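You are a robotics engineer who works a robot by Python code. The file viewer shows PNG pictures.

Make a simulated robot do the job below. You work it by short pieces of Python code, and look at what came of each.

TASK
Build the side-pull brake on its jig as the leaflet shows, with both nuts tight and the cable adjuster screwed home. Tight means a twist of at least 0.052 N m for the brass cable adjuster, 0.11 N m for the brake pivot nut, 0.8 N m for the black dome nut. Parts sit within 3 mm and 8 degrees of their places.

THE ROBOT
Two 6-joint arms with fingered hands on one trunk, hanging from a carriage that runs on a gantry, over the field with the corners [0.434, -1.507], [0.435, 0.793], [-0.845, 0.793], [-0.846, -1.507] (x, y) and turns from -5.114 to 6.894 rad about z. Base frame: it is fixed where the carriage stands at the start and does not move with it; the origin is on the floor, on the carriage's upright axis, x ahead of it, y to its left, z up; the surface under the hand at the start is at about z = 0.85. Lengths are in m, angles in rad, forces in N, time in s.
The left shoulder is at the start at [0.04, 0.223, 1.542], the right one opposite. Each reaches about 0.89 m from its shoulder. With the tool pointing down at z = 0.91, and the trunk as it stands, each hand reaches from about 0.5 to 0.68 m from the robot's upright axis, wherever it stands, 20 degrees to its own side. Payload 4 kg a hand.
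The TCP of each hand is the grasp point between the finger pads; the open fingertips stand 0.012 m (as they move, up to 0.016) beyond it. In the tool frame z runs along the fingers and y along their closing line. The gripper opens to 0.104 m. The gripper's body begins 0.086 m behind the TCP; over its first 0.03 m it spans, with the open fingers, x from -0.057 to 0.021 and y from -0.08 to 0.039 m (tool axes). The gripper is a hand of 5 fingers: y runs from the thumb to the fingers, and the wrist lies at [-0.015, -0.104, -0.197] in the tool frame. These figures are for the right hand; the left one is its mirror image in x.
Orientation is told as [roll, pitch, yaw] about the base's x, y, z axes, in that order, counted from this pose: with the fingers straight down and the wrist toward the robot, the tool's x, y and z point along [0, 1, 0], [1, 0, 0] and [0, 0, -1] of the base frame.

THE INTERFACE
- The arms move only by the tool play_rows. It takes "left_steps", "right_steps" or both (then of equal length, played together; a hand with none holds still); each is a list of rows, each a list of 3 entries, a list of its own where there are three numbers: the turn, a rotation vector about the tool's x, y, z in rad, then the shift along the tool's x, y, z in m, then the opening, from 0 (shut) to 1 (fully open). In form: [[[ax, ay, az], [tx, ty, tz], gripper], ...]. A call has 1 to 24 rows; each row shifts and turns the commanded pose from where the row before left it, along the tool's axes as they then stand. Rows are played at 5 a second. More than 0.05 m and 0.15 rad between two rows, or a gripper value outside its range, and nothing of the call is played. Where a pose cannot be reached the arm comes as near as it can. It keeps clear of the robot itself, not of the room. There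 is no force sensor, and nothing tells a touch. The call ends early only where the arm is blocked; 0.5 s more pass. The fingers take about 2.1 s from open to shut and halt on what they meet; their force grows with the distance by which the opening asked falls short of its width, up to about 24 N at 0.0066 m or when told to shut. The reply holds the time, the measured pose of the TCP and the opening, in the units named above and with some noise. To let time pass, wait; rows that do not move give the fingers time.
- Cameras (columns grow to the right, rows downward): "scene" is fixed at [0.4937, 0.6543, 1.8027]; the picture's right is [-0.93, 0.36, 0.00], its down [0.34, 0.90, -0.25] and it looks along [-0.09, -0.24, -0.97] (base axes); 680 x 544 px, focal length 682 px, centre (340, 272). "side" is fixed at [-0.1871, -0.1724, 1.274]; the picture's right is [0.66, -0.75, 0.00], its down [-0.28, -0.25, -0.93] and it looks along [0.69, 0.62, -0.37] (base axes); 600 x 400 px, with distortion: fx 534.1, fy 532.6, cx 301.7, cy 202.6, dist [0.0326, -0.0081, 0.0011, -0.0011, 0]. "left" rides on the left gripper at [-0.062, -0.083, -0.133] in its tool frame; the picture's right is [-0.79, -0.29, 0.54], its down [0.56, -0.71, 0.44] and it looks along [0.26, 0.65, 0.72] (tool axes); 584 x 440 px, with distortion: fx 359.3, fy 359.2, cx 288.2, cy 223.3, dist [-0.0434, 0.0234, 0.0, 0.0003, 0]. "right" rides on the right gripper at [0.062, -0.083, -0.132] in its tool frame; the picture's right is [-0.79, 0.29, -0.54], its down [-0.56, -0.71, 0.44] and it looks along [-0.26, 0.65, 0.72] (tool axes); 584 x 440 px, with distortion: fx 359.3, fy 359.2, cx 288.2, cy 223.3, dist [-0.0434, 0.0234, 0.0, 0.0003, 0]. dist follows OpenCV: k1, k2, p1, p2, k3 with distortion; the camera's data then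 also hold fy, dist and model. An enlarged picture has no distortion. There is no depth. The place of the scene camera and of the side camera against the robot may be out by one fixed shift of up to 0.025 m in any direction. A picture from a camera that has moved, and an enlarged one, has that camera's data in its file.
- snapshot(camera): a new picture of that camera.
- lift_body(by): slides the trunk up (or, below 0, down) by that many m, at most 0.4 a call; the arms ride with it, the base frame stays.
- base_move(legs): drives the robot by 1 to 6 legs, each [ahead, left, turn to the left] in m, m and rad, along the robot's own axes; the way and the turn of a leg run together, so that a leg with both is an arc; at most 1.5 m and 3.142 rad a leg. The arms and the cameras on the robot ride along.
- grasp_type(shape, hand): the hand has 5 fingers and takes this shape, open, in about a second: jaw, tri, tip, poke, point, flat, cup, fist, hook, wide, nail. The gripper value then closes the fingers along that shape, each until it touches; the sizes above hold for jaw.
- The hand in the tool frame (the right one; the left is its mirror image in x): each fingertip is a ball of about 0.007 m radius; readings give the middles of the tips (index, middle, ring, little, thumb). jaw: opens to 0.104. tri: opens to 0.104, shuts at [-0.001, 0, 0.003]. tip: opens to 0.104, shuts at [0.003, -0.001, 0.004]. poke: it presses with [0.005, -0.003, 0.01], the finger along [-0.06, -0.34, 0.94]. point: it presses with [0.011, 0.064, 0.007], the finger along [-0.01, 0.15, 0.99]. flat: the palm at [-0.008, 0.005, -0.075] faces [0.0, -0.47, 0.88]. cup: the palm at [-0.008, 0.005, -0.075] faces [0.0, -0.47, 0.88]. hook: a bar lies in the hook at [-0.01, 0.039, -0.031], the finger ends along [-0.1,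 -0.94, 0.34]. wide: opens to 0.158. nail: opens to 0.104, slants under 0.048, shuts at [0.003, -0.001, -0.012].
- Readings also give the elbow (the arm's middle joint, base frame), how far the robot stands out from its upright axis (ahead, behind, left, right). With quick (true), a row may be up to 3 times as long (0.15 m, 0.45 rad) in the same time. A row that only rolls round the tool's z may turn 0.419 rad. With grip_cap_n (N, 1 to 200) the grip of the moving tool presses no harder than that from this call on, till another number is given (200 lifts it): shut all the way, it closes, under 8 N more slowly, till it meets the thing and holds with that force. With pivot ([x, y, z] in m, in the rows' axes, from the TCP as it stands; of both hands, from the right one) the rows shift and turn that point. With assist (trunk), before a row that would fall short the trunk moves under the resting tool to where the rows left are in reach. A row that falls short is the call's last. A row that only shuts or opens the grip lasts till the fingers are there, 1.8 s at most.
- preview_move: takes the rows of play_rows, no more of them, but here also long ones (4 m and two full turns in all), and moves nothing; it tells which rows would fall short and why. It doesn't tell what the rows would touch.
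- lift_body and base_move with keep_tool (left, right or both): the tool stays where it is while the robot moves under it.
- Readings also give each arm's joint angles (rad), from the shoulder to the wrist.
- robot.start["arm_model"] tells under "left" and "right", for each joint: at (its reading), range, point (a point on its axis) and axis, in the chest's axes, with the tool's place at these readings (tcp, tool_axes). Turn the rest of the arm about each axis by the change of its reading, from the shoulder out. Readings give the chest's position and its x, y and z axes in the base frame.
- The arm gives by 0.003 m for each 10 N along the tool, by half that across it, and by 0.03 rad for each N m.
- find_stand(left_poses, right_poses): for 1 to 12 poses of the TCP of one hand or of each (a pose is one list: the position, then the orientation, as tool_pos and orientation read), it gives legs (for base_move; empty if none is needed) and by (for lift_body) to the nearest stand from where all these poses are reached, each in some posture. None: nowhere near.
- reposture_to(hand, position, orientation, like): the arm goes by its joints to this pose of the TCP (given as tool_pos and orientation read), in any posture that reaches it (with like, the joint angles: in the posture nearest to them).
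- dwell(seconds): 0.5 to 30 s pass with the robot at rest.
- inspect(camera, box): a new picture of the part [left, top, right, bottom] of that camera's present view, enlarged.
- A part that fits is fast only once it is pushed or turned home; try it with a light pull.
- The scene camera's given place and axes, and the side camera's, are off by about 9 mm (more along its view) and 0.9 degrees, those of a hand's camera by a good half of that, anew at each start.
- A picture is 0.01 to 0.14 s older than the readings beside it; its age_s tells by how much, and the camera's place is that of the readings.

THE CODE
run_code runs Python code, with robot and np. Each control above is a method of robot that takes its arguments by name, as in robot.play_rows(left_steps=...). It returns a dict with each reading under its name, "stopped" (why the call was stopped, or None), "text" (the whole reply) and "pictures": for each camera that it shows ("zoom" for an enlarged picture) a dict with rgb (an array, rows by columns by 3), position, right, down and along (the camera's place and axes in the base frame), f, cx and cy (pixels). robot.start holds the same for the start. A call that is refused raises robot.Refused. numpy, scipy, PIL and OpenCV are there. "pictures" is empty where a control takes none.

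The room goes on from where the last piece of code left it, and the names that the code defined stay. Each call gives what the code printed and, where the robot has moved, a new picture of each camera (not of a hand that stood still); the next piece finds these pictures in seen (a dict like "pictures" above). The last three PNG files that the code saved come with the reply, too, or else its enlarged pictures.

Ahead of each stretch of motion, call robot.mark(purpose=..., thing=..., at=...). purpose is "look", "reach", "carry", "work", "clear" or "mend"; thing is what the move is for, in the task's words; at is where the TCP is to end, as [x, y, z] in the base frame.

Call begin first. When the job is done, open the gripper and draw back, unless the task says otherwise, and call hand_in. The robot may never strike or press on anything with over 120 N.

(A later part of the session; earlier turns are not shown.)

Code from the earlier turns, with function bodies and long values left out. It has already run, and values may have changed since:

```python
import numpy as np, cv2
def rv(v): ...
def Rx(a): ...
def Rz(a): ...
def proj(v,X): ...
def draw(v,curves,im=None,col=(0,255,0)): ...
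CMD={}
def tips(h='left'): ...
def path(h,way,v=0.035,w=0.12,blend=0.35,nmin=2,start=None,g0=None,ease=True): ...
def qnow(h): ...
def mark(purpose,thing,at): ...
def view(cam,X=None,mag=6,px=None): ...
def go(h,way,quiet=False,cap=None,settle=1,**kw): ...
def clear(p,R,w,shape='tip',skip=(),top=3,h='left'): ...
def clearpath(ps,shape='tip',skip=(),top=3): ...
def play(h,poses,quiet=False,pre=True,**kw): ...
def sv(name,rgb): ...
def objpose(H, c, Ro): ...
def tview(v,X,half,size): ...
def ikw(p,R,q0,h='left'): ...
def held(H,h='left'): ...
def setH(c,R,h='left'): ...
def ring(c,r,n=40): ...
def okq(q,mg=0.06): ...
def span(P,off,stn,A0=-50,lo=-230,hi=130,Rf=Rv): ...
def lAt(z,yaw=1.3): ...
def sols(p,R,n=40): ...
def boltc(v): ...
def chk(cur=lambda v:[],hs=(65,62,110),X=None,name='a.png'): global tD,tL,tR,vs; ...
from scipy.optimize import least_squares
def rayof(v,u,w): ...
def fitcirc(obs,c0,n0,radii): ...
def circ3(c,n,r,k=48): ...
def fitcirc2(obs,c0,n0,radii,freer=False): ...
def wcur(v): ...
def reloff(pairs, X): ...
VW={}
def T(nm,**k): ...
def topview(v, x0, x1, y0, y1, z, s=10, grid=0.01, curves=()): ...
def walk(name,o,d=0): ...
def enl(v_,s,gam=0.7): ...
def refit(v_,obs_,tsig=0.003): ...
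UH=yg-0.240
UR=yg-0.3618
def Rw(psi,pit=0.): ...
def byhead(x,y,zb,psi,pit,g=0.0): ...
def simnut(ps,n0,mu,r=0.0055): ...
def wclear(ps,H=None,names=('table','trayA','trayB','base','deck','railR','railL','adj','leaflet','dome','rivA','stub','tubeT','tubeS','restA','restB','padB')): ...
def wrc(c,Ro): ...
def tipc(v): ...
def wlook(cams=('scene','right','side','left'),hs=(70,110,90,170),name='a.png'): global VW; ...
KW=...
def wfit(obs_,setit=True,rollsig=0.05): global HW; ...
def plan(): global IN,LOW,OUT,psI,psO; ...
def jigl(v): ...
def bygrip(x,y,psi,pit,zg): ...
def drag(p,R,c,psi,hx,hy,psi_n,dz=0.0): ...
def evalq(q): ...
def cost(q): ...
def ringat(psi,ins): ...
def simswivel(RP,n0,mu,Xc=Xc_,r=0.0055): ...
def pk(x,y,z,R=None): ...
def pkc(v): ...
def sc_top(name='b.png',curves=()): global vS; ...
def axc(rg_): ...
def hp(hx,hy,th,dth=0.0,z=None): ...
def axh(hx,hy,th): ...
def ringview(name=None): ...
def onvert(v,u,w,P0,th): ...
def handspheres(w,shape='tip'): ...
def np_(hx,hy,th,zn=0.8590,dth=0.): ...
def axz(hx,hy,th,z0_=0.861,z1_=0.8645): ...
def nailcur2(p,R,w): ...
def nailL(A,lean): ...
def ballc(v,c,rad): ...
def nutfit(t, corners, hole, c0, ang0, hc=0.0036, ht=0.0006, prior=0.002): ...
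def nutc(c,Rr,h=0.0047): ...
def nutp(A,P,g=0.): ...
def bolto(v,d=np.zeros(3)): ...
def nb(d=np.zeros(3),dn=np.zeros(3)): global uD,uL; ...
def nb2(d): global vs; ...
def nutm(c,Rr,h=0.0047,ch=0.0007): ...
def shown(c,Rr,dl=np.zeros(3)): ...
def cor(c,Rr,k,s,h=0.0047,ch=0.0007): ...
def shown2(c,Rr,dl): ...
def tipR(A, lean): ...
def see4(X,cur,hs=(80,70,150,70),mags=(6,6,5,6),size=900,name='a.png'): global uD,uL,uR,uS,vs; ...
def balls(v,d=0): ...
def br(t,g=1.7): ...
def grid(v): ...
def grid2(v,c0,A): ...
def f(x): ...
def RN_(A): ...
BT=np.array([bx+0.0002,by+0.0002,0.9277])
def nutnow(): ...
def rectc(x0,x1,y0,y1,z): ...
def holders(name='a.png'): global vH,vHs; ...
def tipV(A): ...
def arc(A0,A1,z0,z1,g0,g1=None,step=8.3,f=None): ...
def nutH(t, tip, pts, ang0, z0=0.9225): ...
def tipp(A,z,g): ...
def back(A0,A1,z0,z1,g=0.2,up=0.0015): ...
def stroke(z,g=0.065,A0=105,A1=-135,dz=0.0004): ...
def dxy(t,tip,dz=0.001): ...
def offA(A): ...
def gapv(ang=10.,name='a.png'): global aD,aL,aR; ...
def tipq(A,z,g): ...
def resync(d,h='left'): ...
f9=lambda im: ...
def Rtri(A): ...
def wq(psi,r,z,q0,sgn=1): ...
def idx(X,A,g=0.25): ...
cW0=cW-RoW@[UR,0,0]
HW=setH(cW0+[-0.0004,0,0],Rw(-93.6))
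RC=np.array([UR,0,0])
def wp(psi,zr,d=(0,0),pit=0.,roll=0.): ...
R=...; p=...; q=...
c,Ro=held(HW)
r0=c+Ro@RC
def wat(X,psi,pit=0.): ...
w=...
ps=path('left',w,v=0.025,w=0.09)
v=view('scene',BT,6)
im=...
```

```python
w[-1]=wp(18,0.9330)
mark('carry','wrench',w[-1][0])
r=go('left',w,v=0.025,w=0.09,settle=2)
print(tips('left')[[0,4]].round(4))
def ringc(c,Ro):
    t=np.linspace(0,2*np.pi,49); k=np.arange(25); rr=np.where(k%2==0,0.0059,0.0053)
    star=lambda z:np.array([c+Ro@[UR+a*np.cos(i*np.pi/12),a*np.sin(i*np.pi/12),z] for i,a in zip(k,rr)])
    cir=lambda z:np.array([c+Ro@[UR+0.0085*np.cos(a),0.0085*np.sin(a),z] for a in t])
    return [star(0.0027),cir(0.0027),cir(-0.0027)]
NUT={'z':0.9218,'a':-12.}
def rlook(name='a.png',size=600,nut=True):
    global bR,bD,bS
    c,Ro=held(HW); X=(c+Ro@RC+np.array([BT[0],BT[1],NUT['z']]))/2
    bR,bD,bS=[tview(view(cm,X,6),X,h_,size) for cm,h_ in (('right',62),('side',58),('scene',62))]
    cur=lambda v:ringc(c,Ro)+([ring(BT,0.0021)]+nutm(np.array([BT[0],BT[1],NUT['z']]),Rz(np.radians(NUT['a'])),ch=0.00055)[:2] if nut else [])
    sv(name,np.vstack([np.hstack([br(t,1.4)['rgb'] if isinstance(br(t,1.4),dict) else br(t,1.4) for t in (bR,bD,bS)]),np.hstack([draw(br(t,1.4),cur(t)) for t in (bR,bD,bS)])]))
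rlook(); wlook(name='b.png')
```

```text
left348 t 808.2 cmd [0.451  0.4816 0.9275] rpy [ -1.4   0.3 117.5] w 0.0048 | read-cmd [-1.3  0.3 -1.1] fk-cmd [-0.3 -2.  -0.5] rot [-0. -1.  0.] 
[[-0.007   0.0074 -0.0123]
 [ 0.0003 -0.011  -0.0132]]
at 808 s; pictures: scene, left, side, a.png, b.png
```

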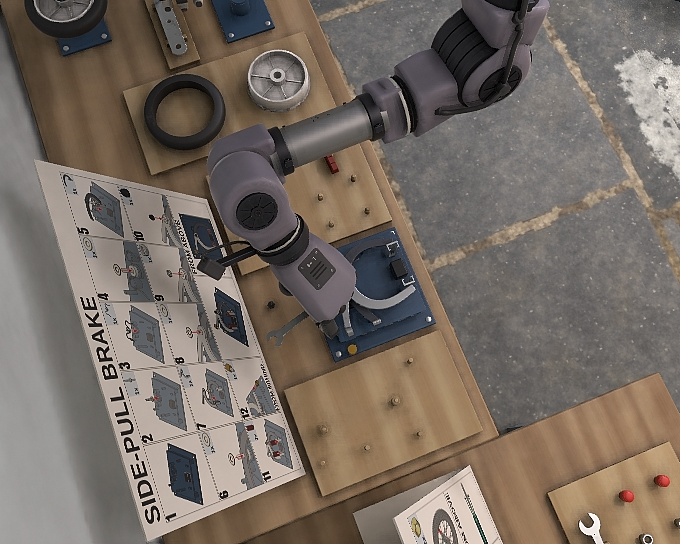

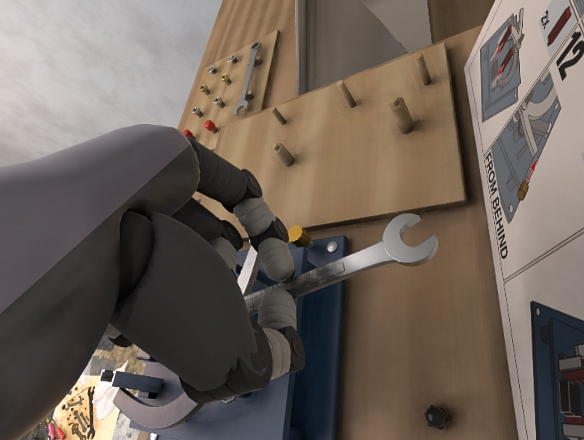

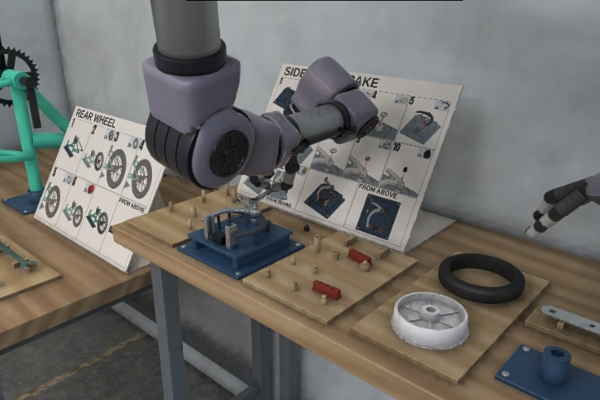

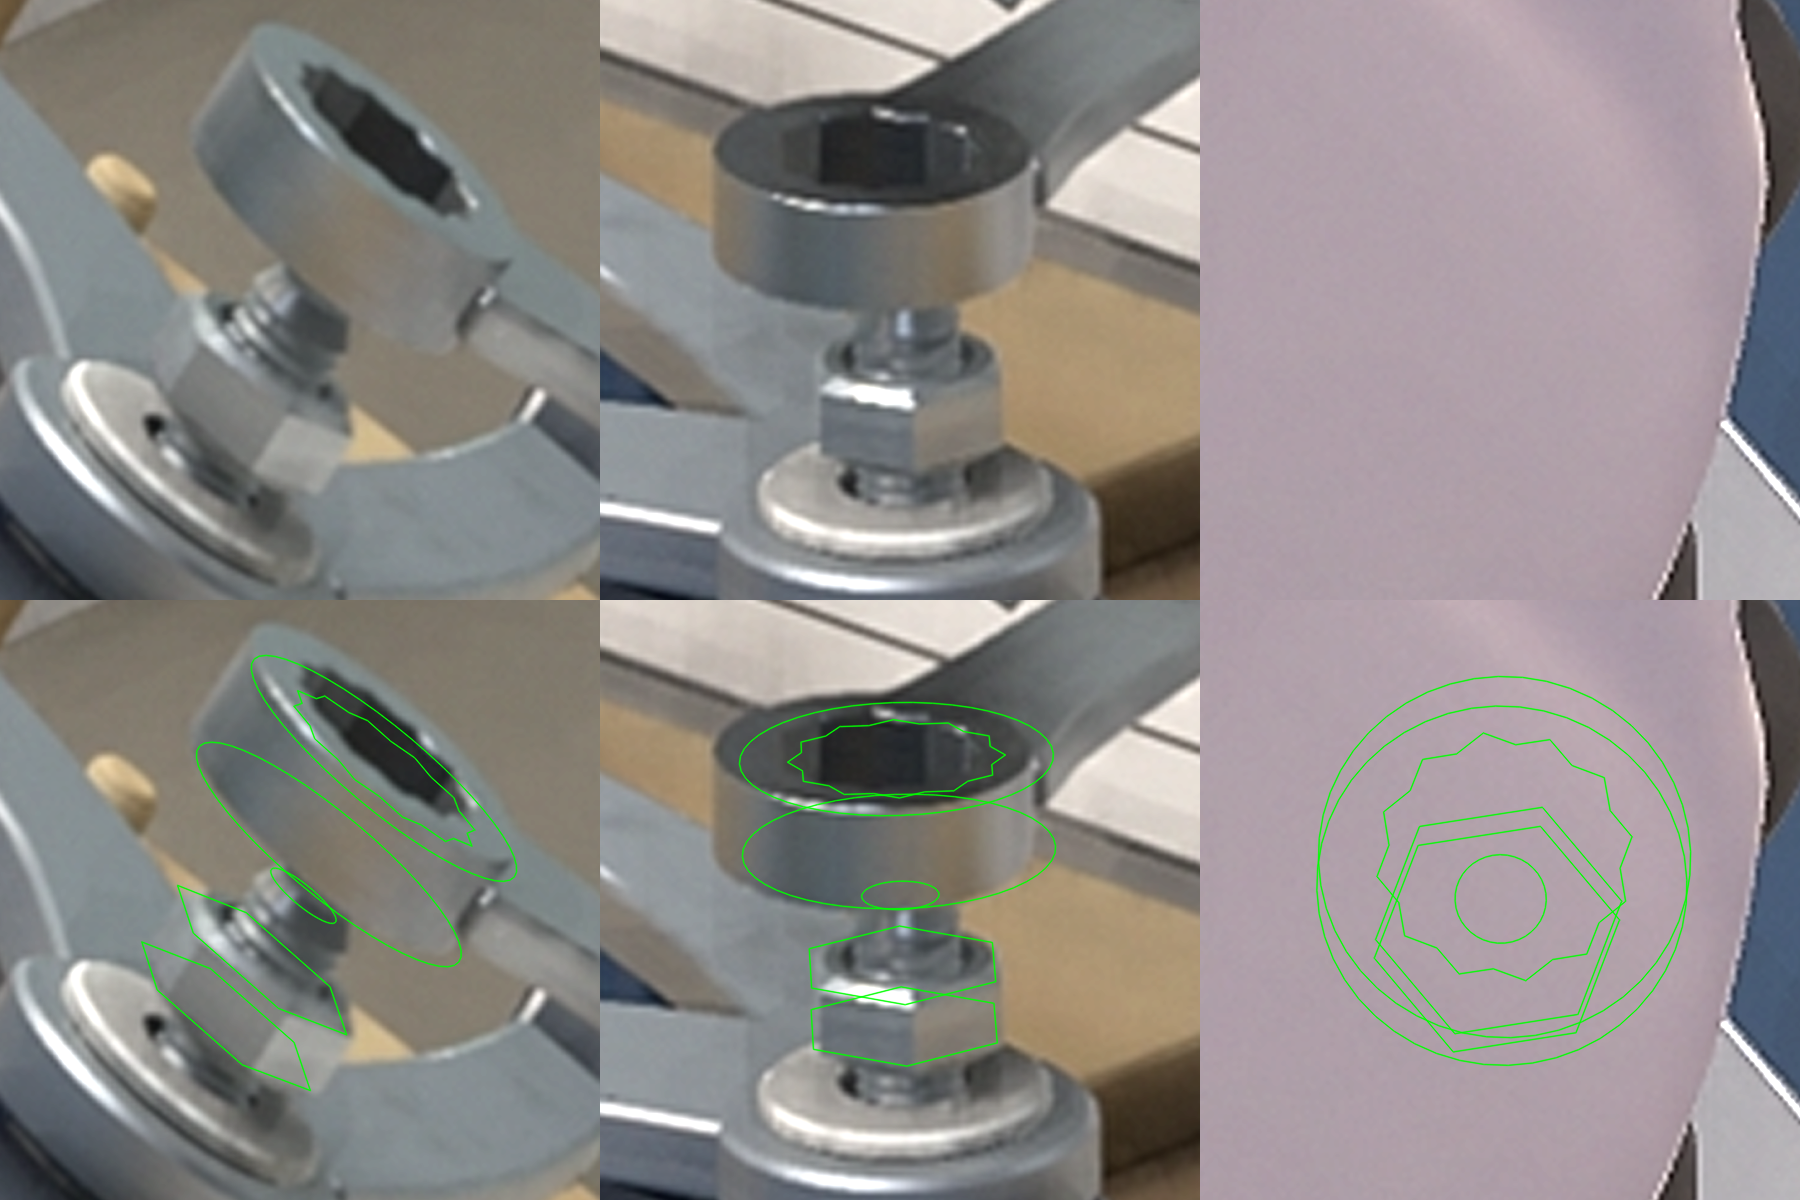

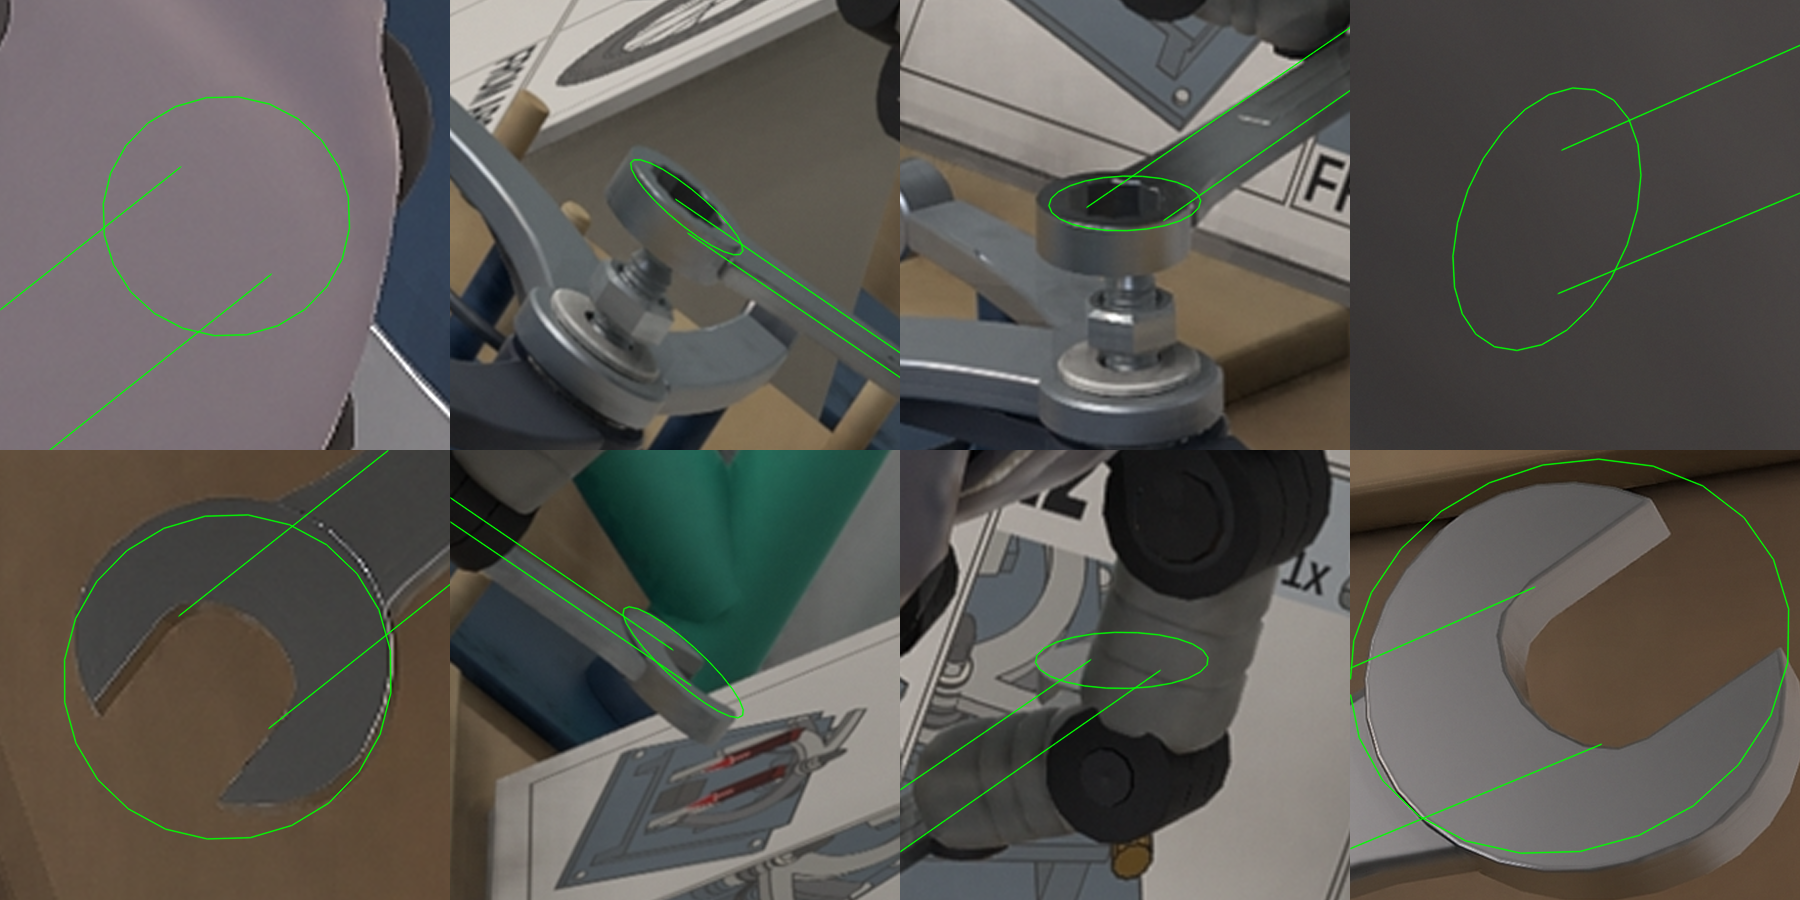

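```python
wfit([(bR,385,140,'ring'),(bD,272,150,'ring'),(VW['o','scene'],236,203,'head'),(VW['o','right'],221,226,'head')])
ND=np.array([0.00045,-0.0002])
w=[wp(18,0.9305,ND),wp(18,0.9276,ND)]
mark('work','pivot nut',w[-1][0])
r=go('left',w,v=0.003,settle=2)
def rlook(name='a.png',size=600,nut=True):
    global bR,bD,bS
    Nc=np.array([BT[0]+ND[0],BT[1]+ND[1],NUT['z']])
    c,Ro=held(HW); X=(c+Ro@RC+Nc)/2; Xh=c+Ro@[UH,0,0]
    bR,bD=[tview(view(cm,X,6),X,h_,size) for cm,h_ in (('right',55),('side',50))]
    bS=tview(view('left',Xh,6),Xh,200,size)
    cur=lambda v:ringc(c,Ro)+([ring(BT+[ND[0],ND[1],0],0.0021)]+nutm(Nc,Rz(np.radians(NUT['a'])),ch=0.00055)[:2] if nut else [])
    sv(name,np.vstack([np.hstack([draw(br(t,1.4),[]) for t in (bR,bD,bS)]),np.hstack([draw(br(t,1.4),cur(t)) for t in (bR,bD)]+[draw(bS,wrc(c,Ro))])]))
rlook()
```

```text
res [-0.5 -0.1  0.2 -0.2 -0.4  0.2 -0.1 -0.1] shift mm [-1.  -0.3 -0.4] rot deg [-0.   1.4 -1. ]
head [0.5101 0.4986 0.9308] ring [0.3937 0.4631 0.9338] grip [0.4389 0.4769 0.9326] pitch 1.4 psi 17.0
HW [ 0.0128  0.0014 -0.0055]
left349 t 809.5 cmd [0.4525 0.4819 0.9228] rpy [ -2.6   0.3 118.7] w 0.0047 | read-cmd [-0.6  0.4 -1.7] fk-cmd [-0.  -1.6 -0.9] rot [0. 4. 2.]
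at 810 s; pictures: scene, left, side, a.png
```

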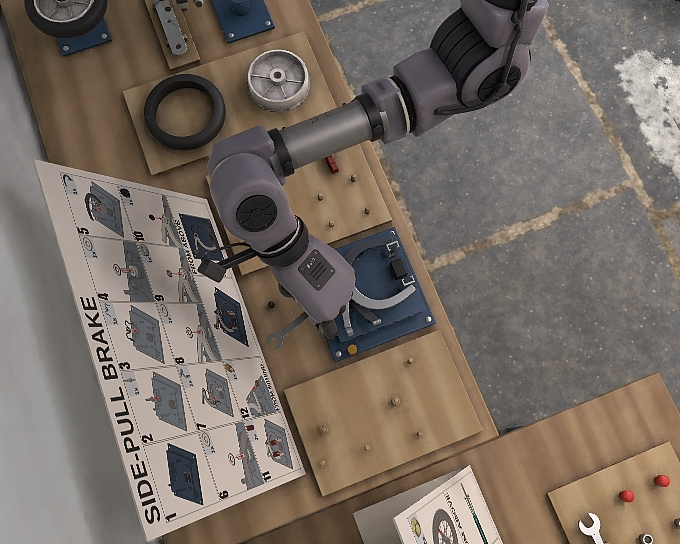

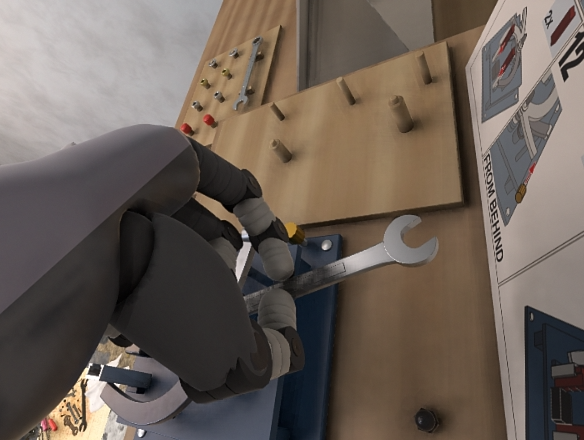

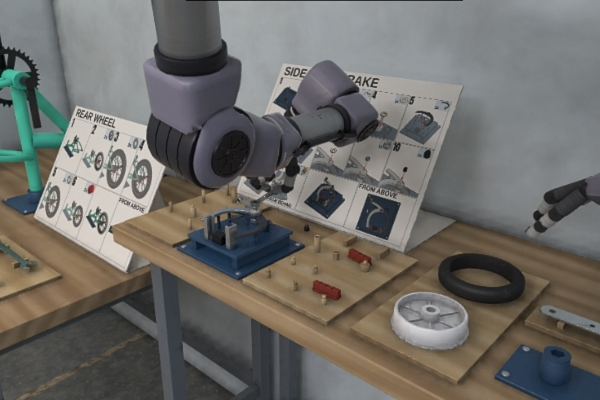

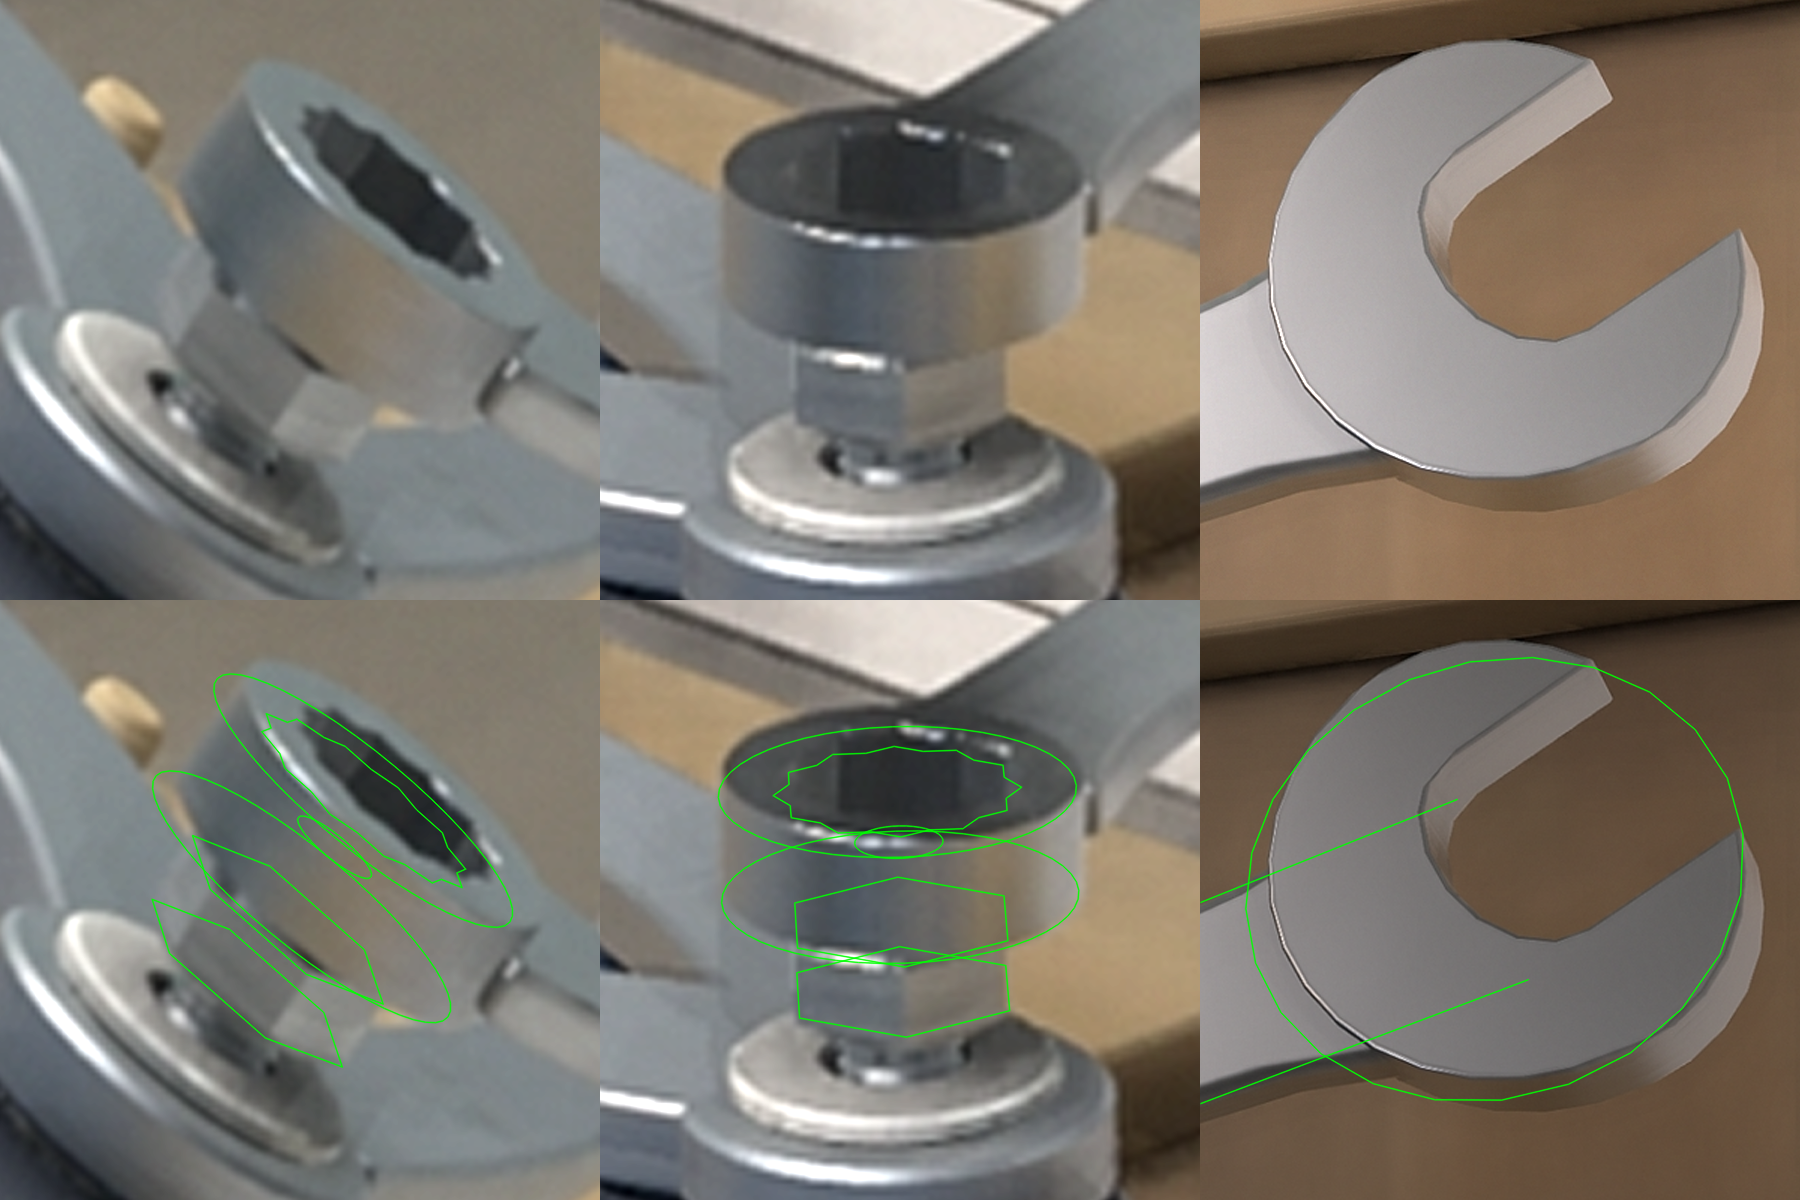

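```python
def rfix(d):
    # the ring is seen displaced by d (world) from the model: shift the in-hand model
    global HW
    c,Ro=held(HW); HW=setH(c+np.asarray(d),Ro)
rfix([0.0008,0.0004,0.0005])
hd0=bS['rgb'].copy()
w=[wp(18,0.9276,ND),wp(18,0.9240,ND)]
r=play('left',[w[0],w[0]]+path('left',[w[1]],v=0.0012,start=w[0][:2])+[w[1]]*2)
rlook()
```

```text
left350 t 811.4 cmd [0.4517 0.4815 0.9187] rpy [ -2.5   0.5 118.8] w 0.0047 | read-cmd [-0.6 -1.1 -1.4] fk-cmd [-0.3 -2.5 -1.2] rot [-2.  4.  4.]
at 811 s; pictures: scene, left, side, a.png
```

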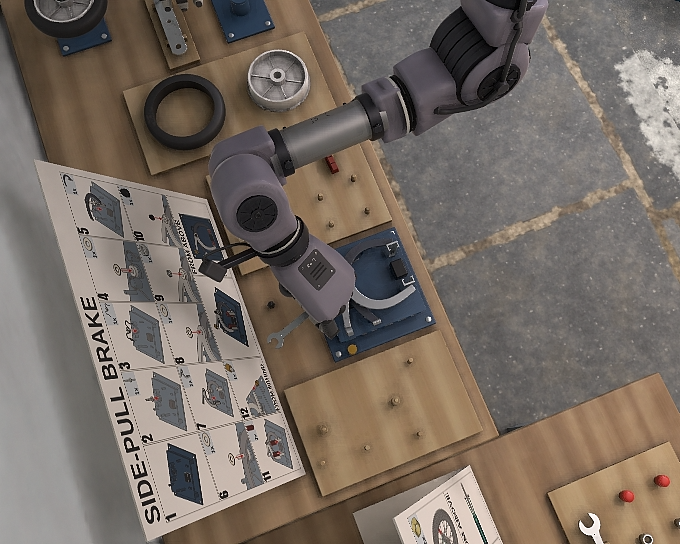

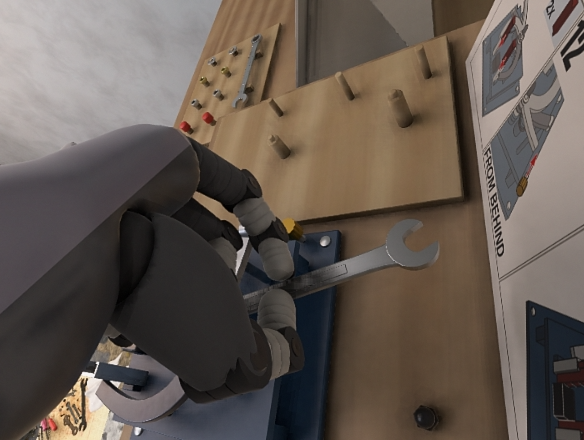

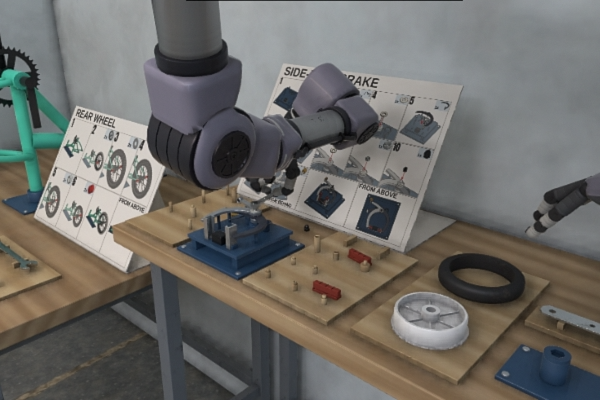

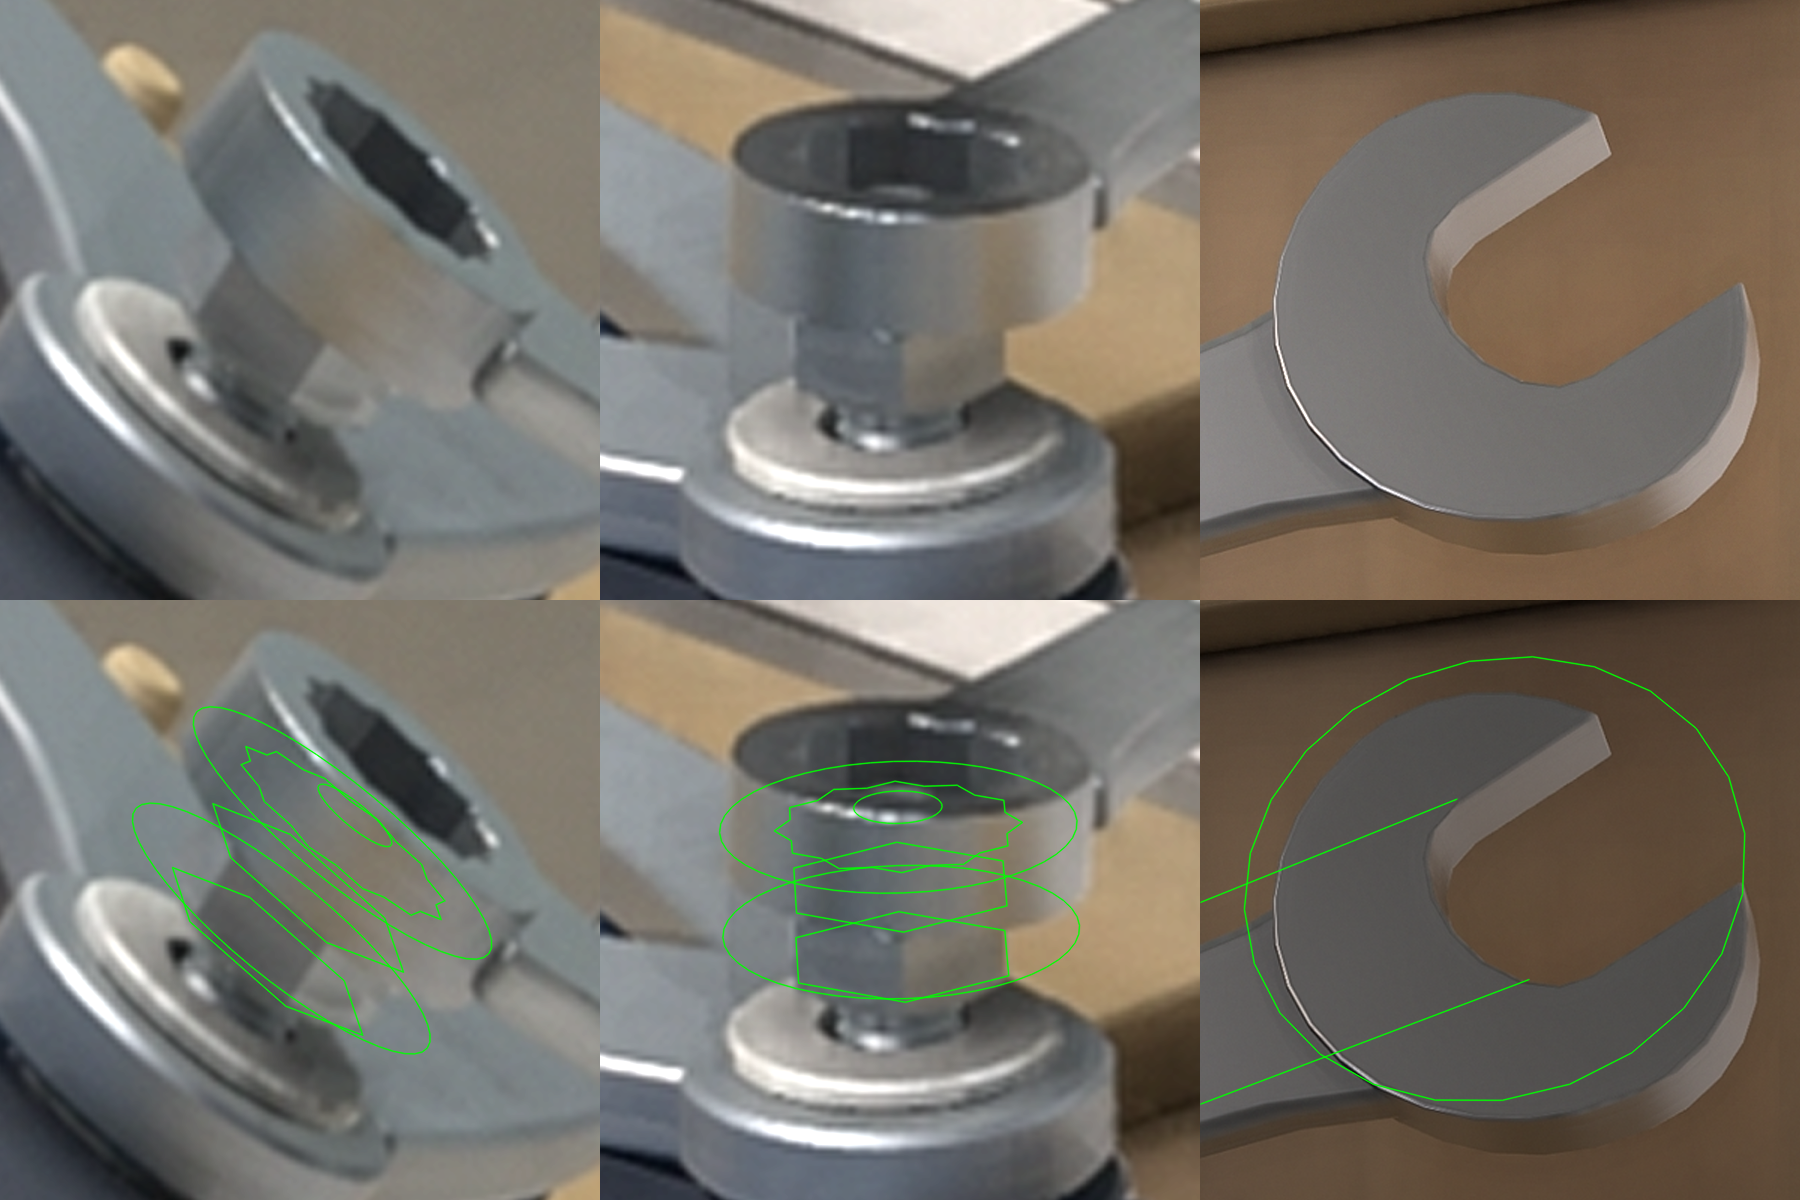

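```python
GU=UR+0.0628
def rset(obs,gfix=True):
    # ring seen at these pixels; the pinch point stays where it is in the hand (apart from a slide along the shaft)
    global HW
    c0,R0_=held(HW); G=c0+R0_@[GU,0,0]
    def pose(x):
        Ro=R0_@rv(np.array([0,x[0],x[1]])); return G+Ro@[x[2]-GU,0,0],Ro
    def f(x):
        c,Ro=pose(x); X=c+Ro@KW['ring']; return np.concatenate([np.array(proj(v,X))-[u,w] for v,u,w in obs])
    s=least_squares(f,np.zeros(3),x_scale=[.02,.02,.001]); c,Ro=pose(s.x); HW=setH(c,Ro)
    print('res',s.fun.round(1),'dpitch,dyaw',np.degrees(s.x[:2]).round(1),'slide',round(s.x[2]*1e3,2),'ring',(c+Ro@RC).round(4),'rel nut',((c+Ro@[UR,0,-0.003])[:2]-BT[:2]-ND).round(4),'pitch',np.degrees(-np.arcsin(Ro[2,0])).round(1),'psi',np.degrees(np.arctan2(Ro[1,0],Ro[0,0])).round(1))
KW['ring']=np.array([UR,0,0.003])
rset([(bR,400,168),(bD,311,156)])
def wp2(psi,zr,pit_hand,d=None):
    # wrench level with its ring at zr; the hand turned about the pinch by pit_hand (ring-down > 0)
    d=ND if d is None else d
    Ro=Rw(psi); G=np.array([BT[0]+d[0],BT[1]+d[1],zr])+Ro@[0.0628,0,0]
    Ro2=Rw(psi,-pit_hand); p,R=objpose(HW,G-Ro2@[GU,0,0],Ro2); return (p,R,0.0)
for pt in (0,3,6):
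    p,R,g=wp2(0,0.9265,pt); print(pt,np.degrees(np.arccos(-R[2,2])).round(1),clear(p,R,0.005,'nail',skip=('wrench','ring'),top=2))
```

```text
res [-5.2  3.6  0.2 -6.4] dpitch,dyaw [3.3 0.6] slide -0.03 ring [0.3957 0.4618 0.9277] rel nut [ 0.0001 -0.0007] pitch 3.3 psi 18.6
0 6.2 [(38.2, 'little', 'bolt'), (38.5, 'ring', 'bolt')]
3 9.2 [(35.0, 'little', 'bolt'), (35.9, 'ring', 'bolt')]
6 12.2 [(31.9, 'little', 'bolt'), (33.3, 'ring', 'bolt')]
at 811 s; pictures: none, as the robot has not moved
```

```python
w=[wp(18,0.9275,ND)]
r=go('left',w,v=0.002,w=0.03,settle=2)
def rlook(name='a.png',size=800,nut=True):
    global bR,bD,bS
    Nc=np.array([BT[0]+ND[0],BT[1]+ND[1],NUT['z']])
    c,Ro=held(HW); X=np.array([BT[0],BT[1],NUT['z']+0.003])
    bR,bD=[tview(view(cm,X,6),X,h_,size) for cm,h_ in (('right',50),('side',45))]
    cur=lambda v:ringc(c,Ro)+([ring(np.array([Nc[0],Nc[1],0.9171]),0.003)]+nutm(Nc,Rz(np.radians(NUT['a'])),ch=0.00055)[:2] if nut else [])
    sv(name,np.vstack([np.hstack([draw(br(t,1.4),[]) for t in (bR,bD)]),np.hstack([draw(br(t,1.4),cur(t)) for t in (bR,bD)])]))
def ringc(c,Ro):
    t=np.linspace(0,2*np.pi,49); k=np.arange(25); rr=np.where(k%2==0,0.0059,0.0053)
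    star=lambda z:np.array([c+Ro@[UR+a*np.cos(i*np.pi/12),a*np.sin(i*np.pi/12),z] for i,a in zip(k,rr)])
    cir=lambda z:np.array([c+Ro@[UR+0.0085*np.cos(a),0.0085*np.sin(a),z] for a in t])
    return [star(0.003),cir(0.003),cir(-0.003)]
rlook()
```

```text
left351 t 812.7 cmd [0.4521 0.4817 0.922 ] rpy [ -6.1   0.9 118.2] w 0.0047 | read-cmd [-1.1  0.5 -1.9] fk-cmd [-0.3 -1.5 -0.4] rot [4. 1. 6.]
at 813 s; pictures: scene, left, side, a.png
```

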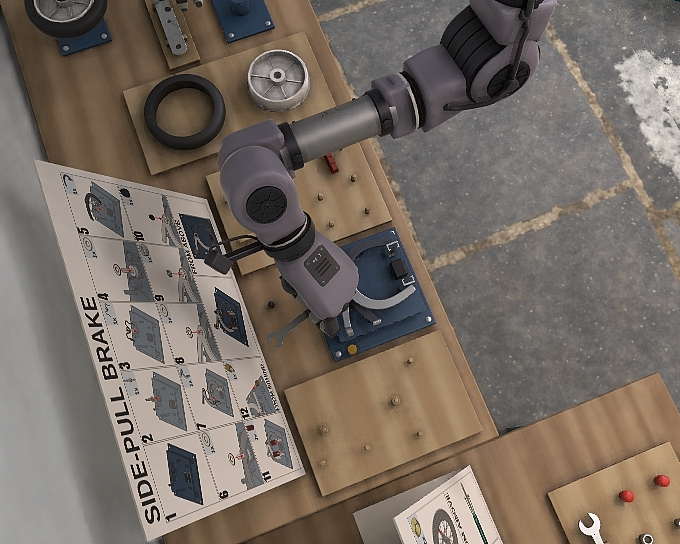

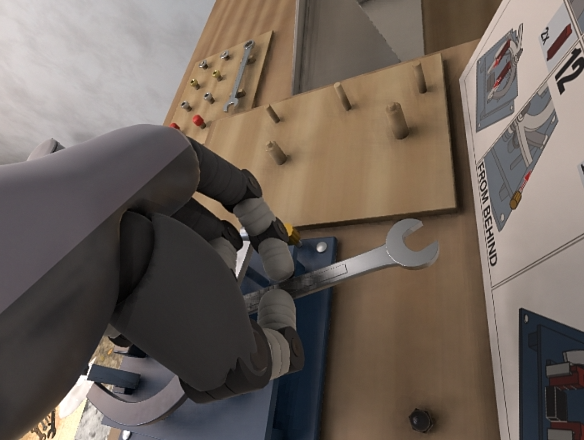

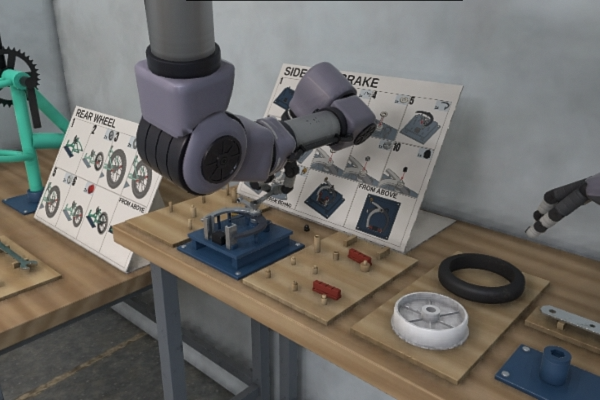

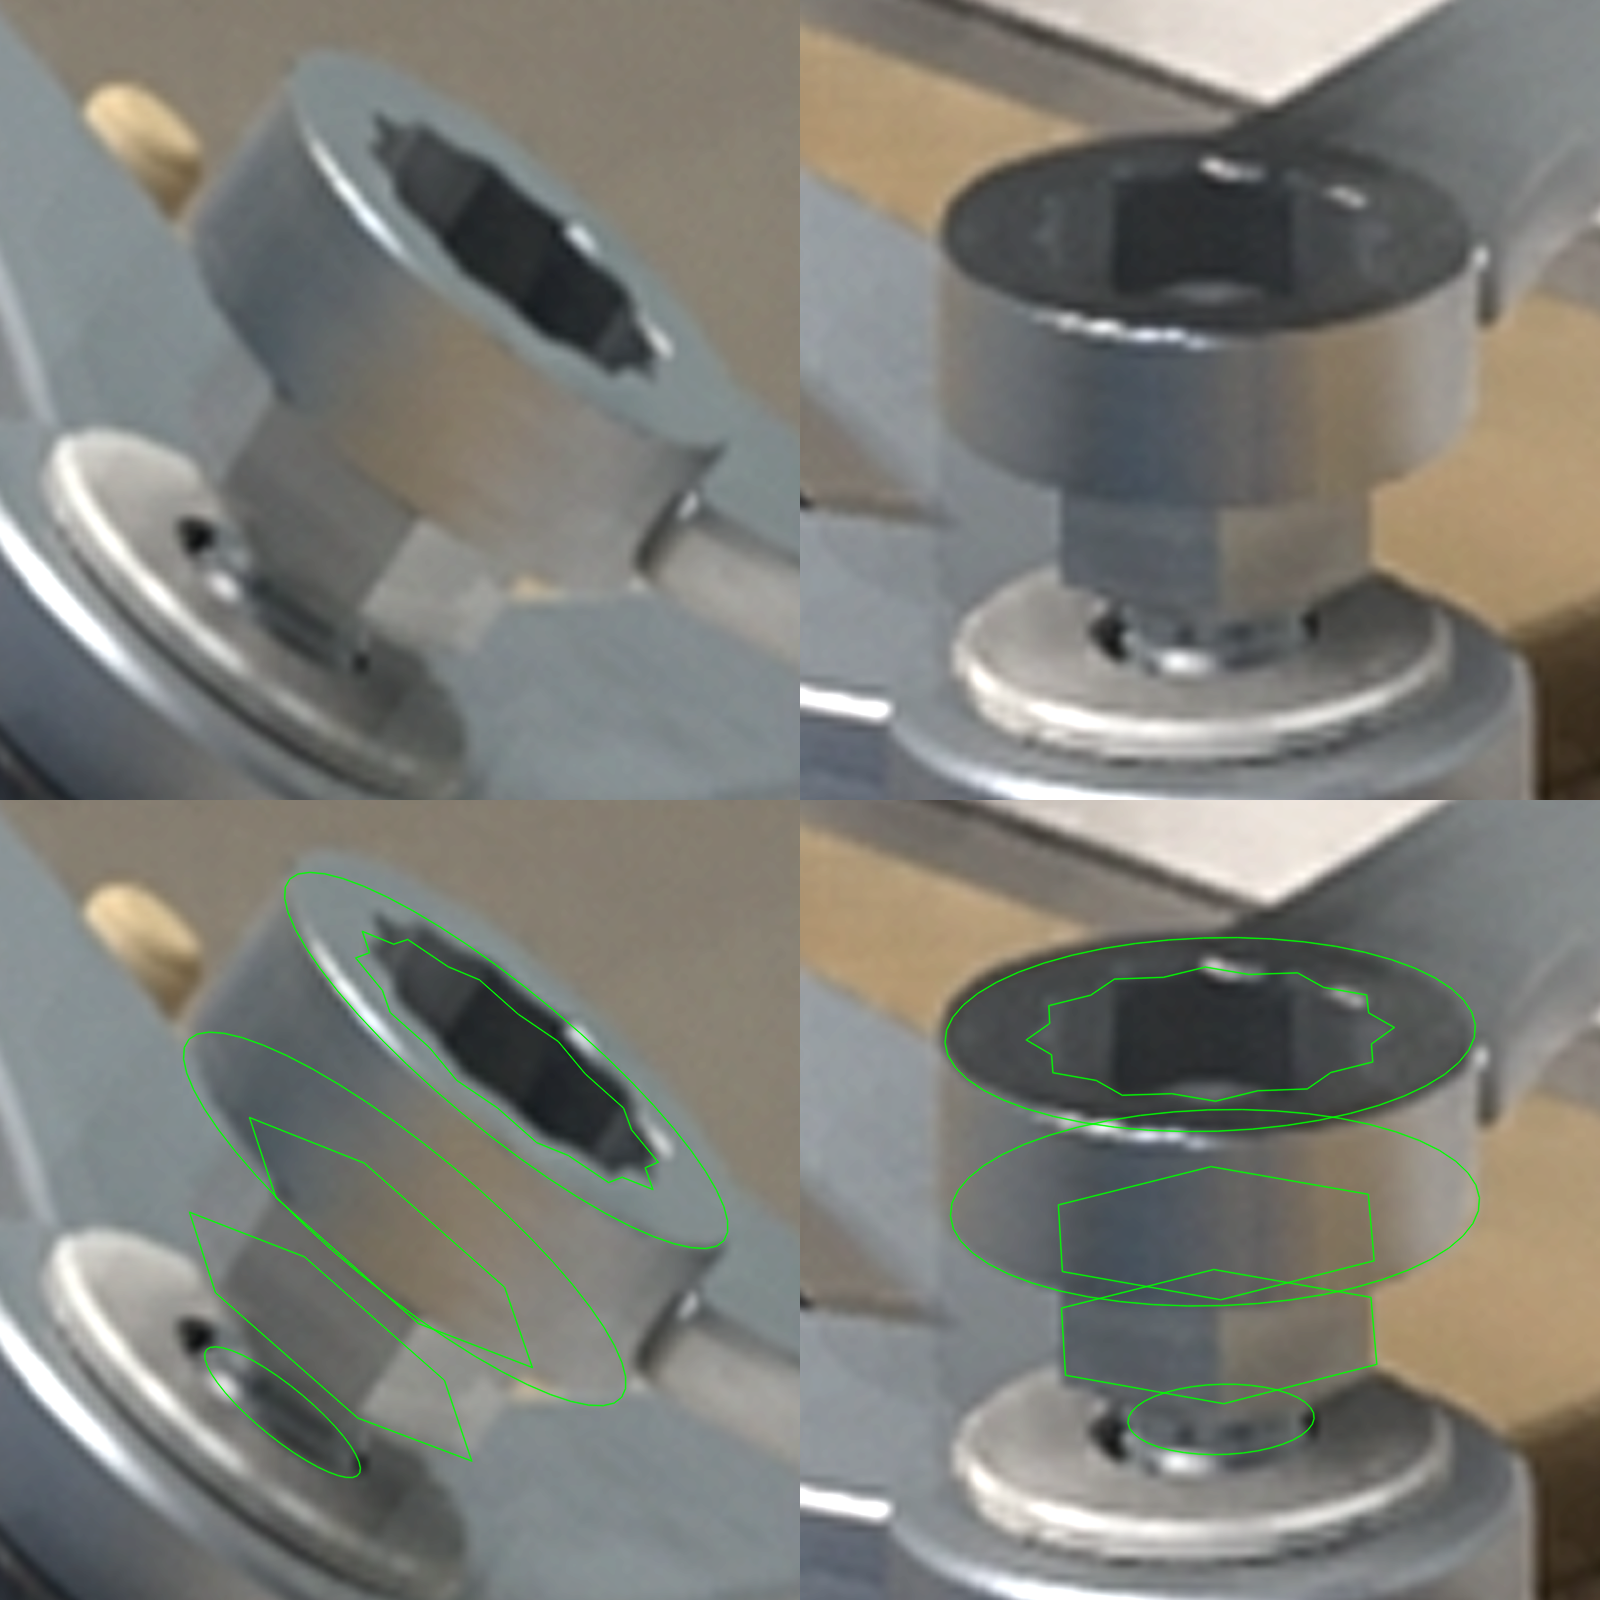

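```python
d=ND+[0.0001,-0.0001]
r=play('left',[wp(18,0.9262,d),wp(18,0.9245,d),wp(18,0.9238,d),wp(18,0.9238,d)])
rlook()
```

```text
left352 t 813.6 cmd [0.4522 0.4816 0.9183] rpy [ -6.    0.9 118.2] w 0.0041 | read-cmd [-0.9 -0.2 -1.2] fk-cmd [-0.6 -2.5 -1.8] rot [3. 3. 6.]
at 814 s; pictures: scene, left, side, a.png
```

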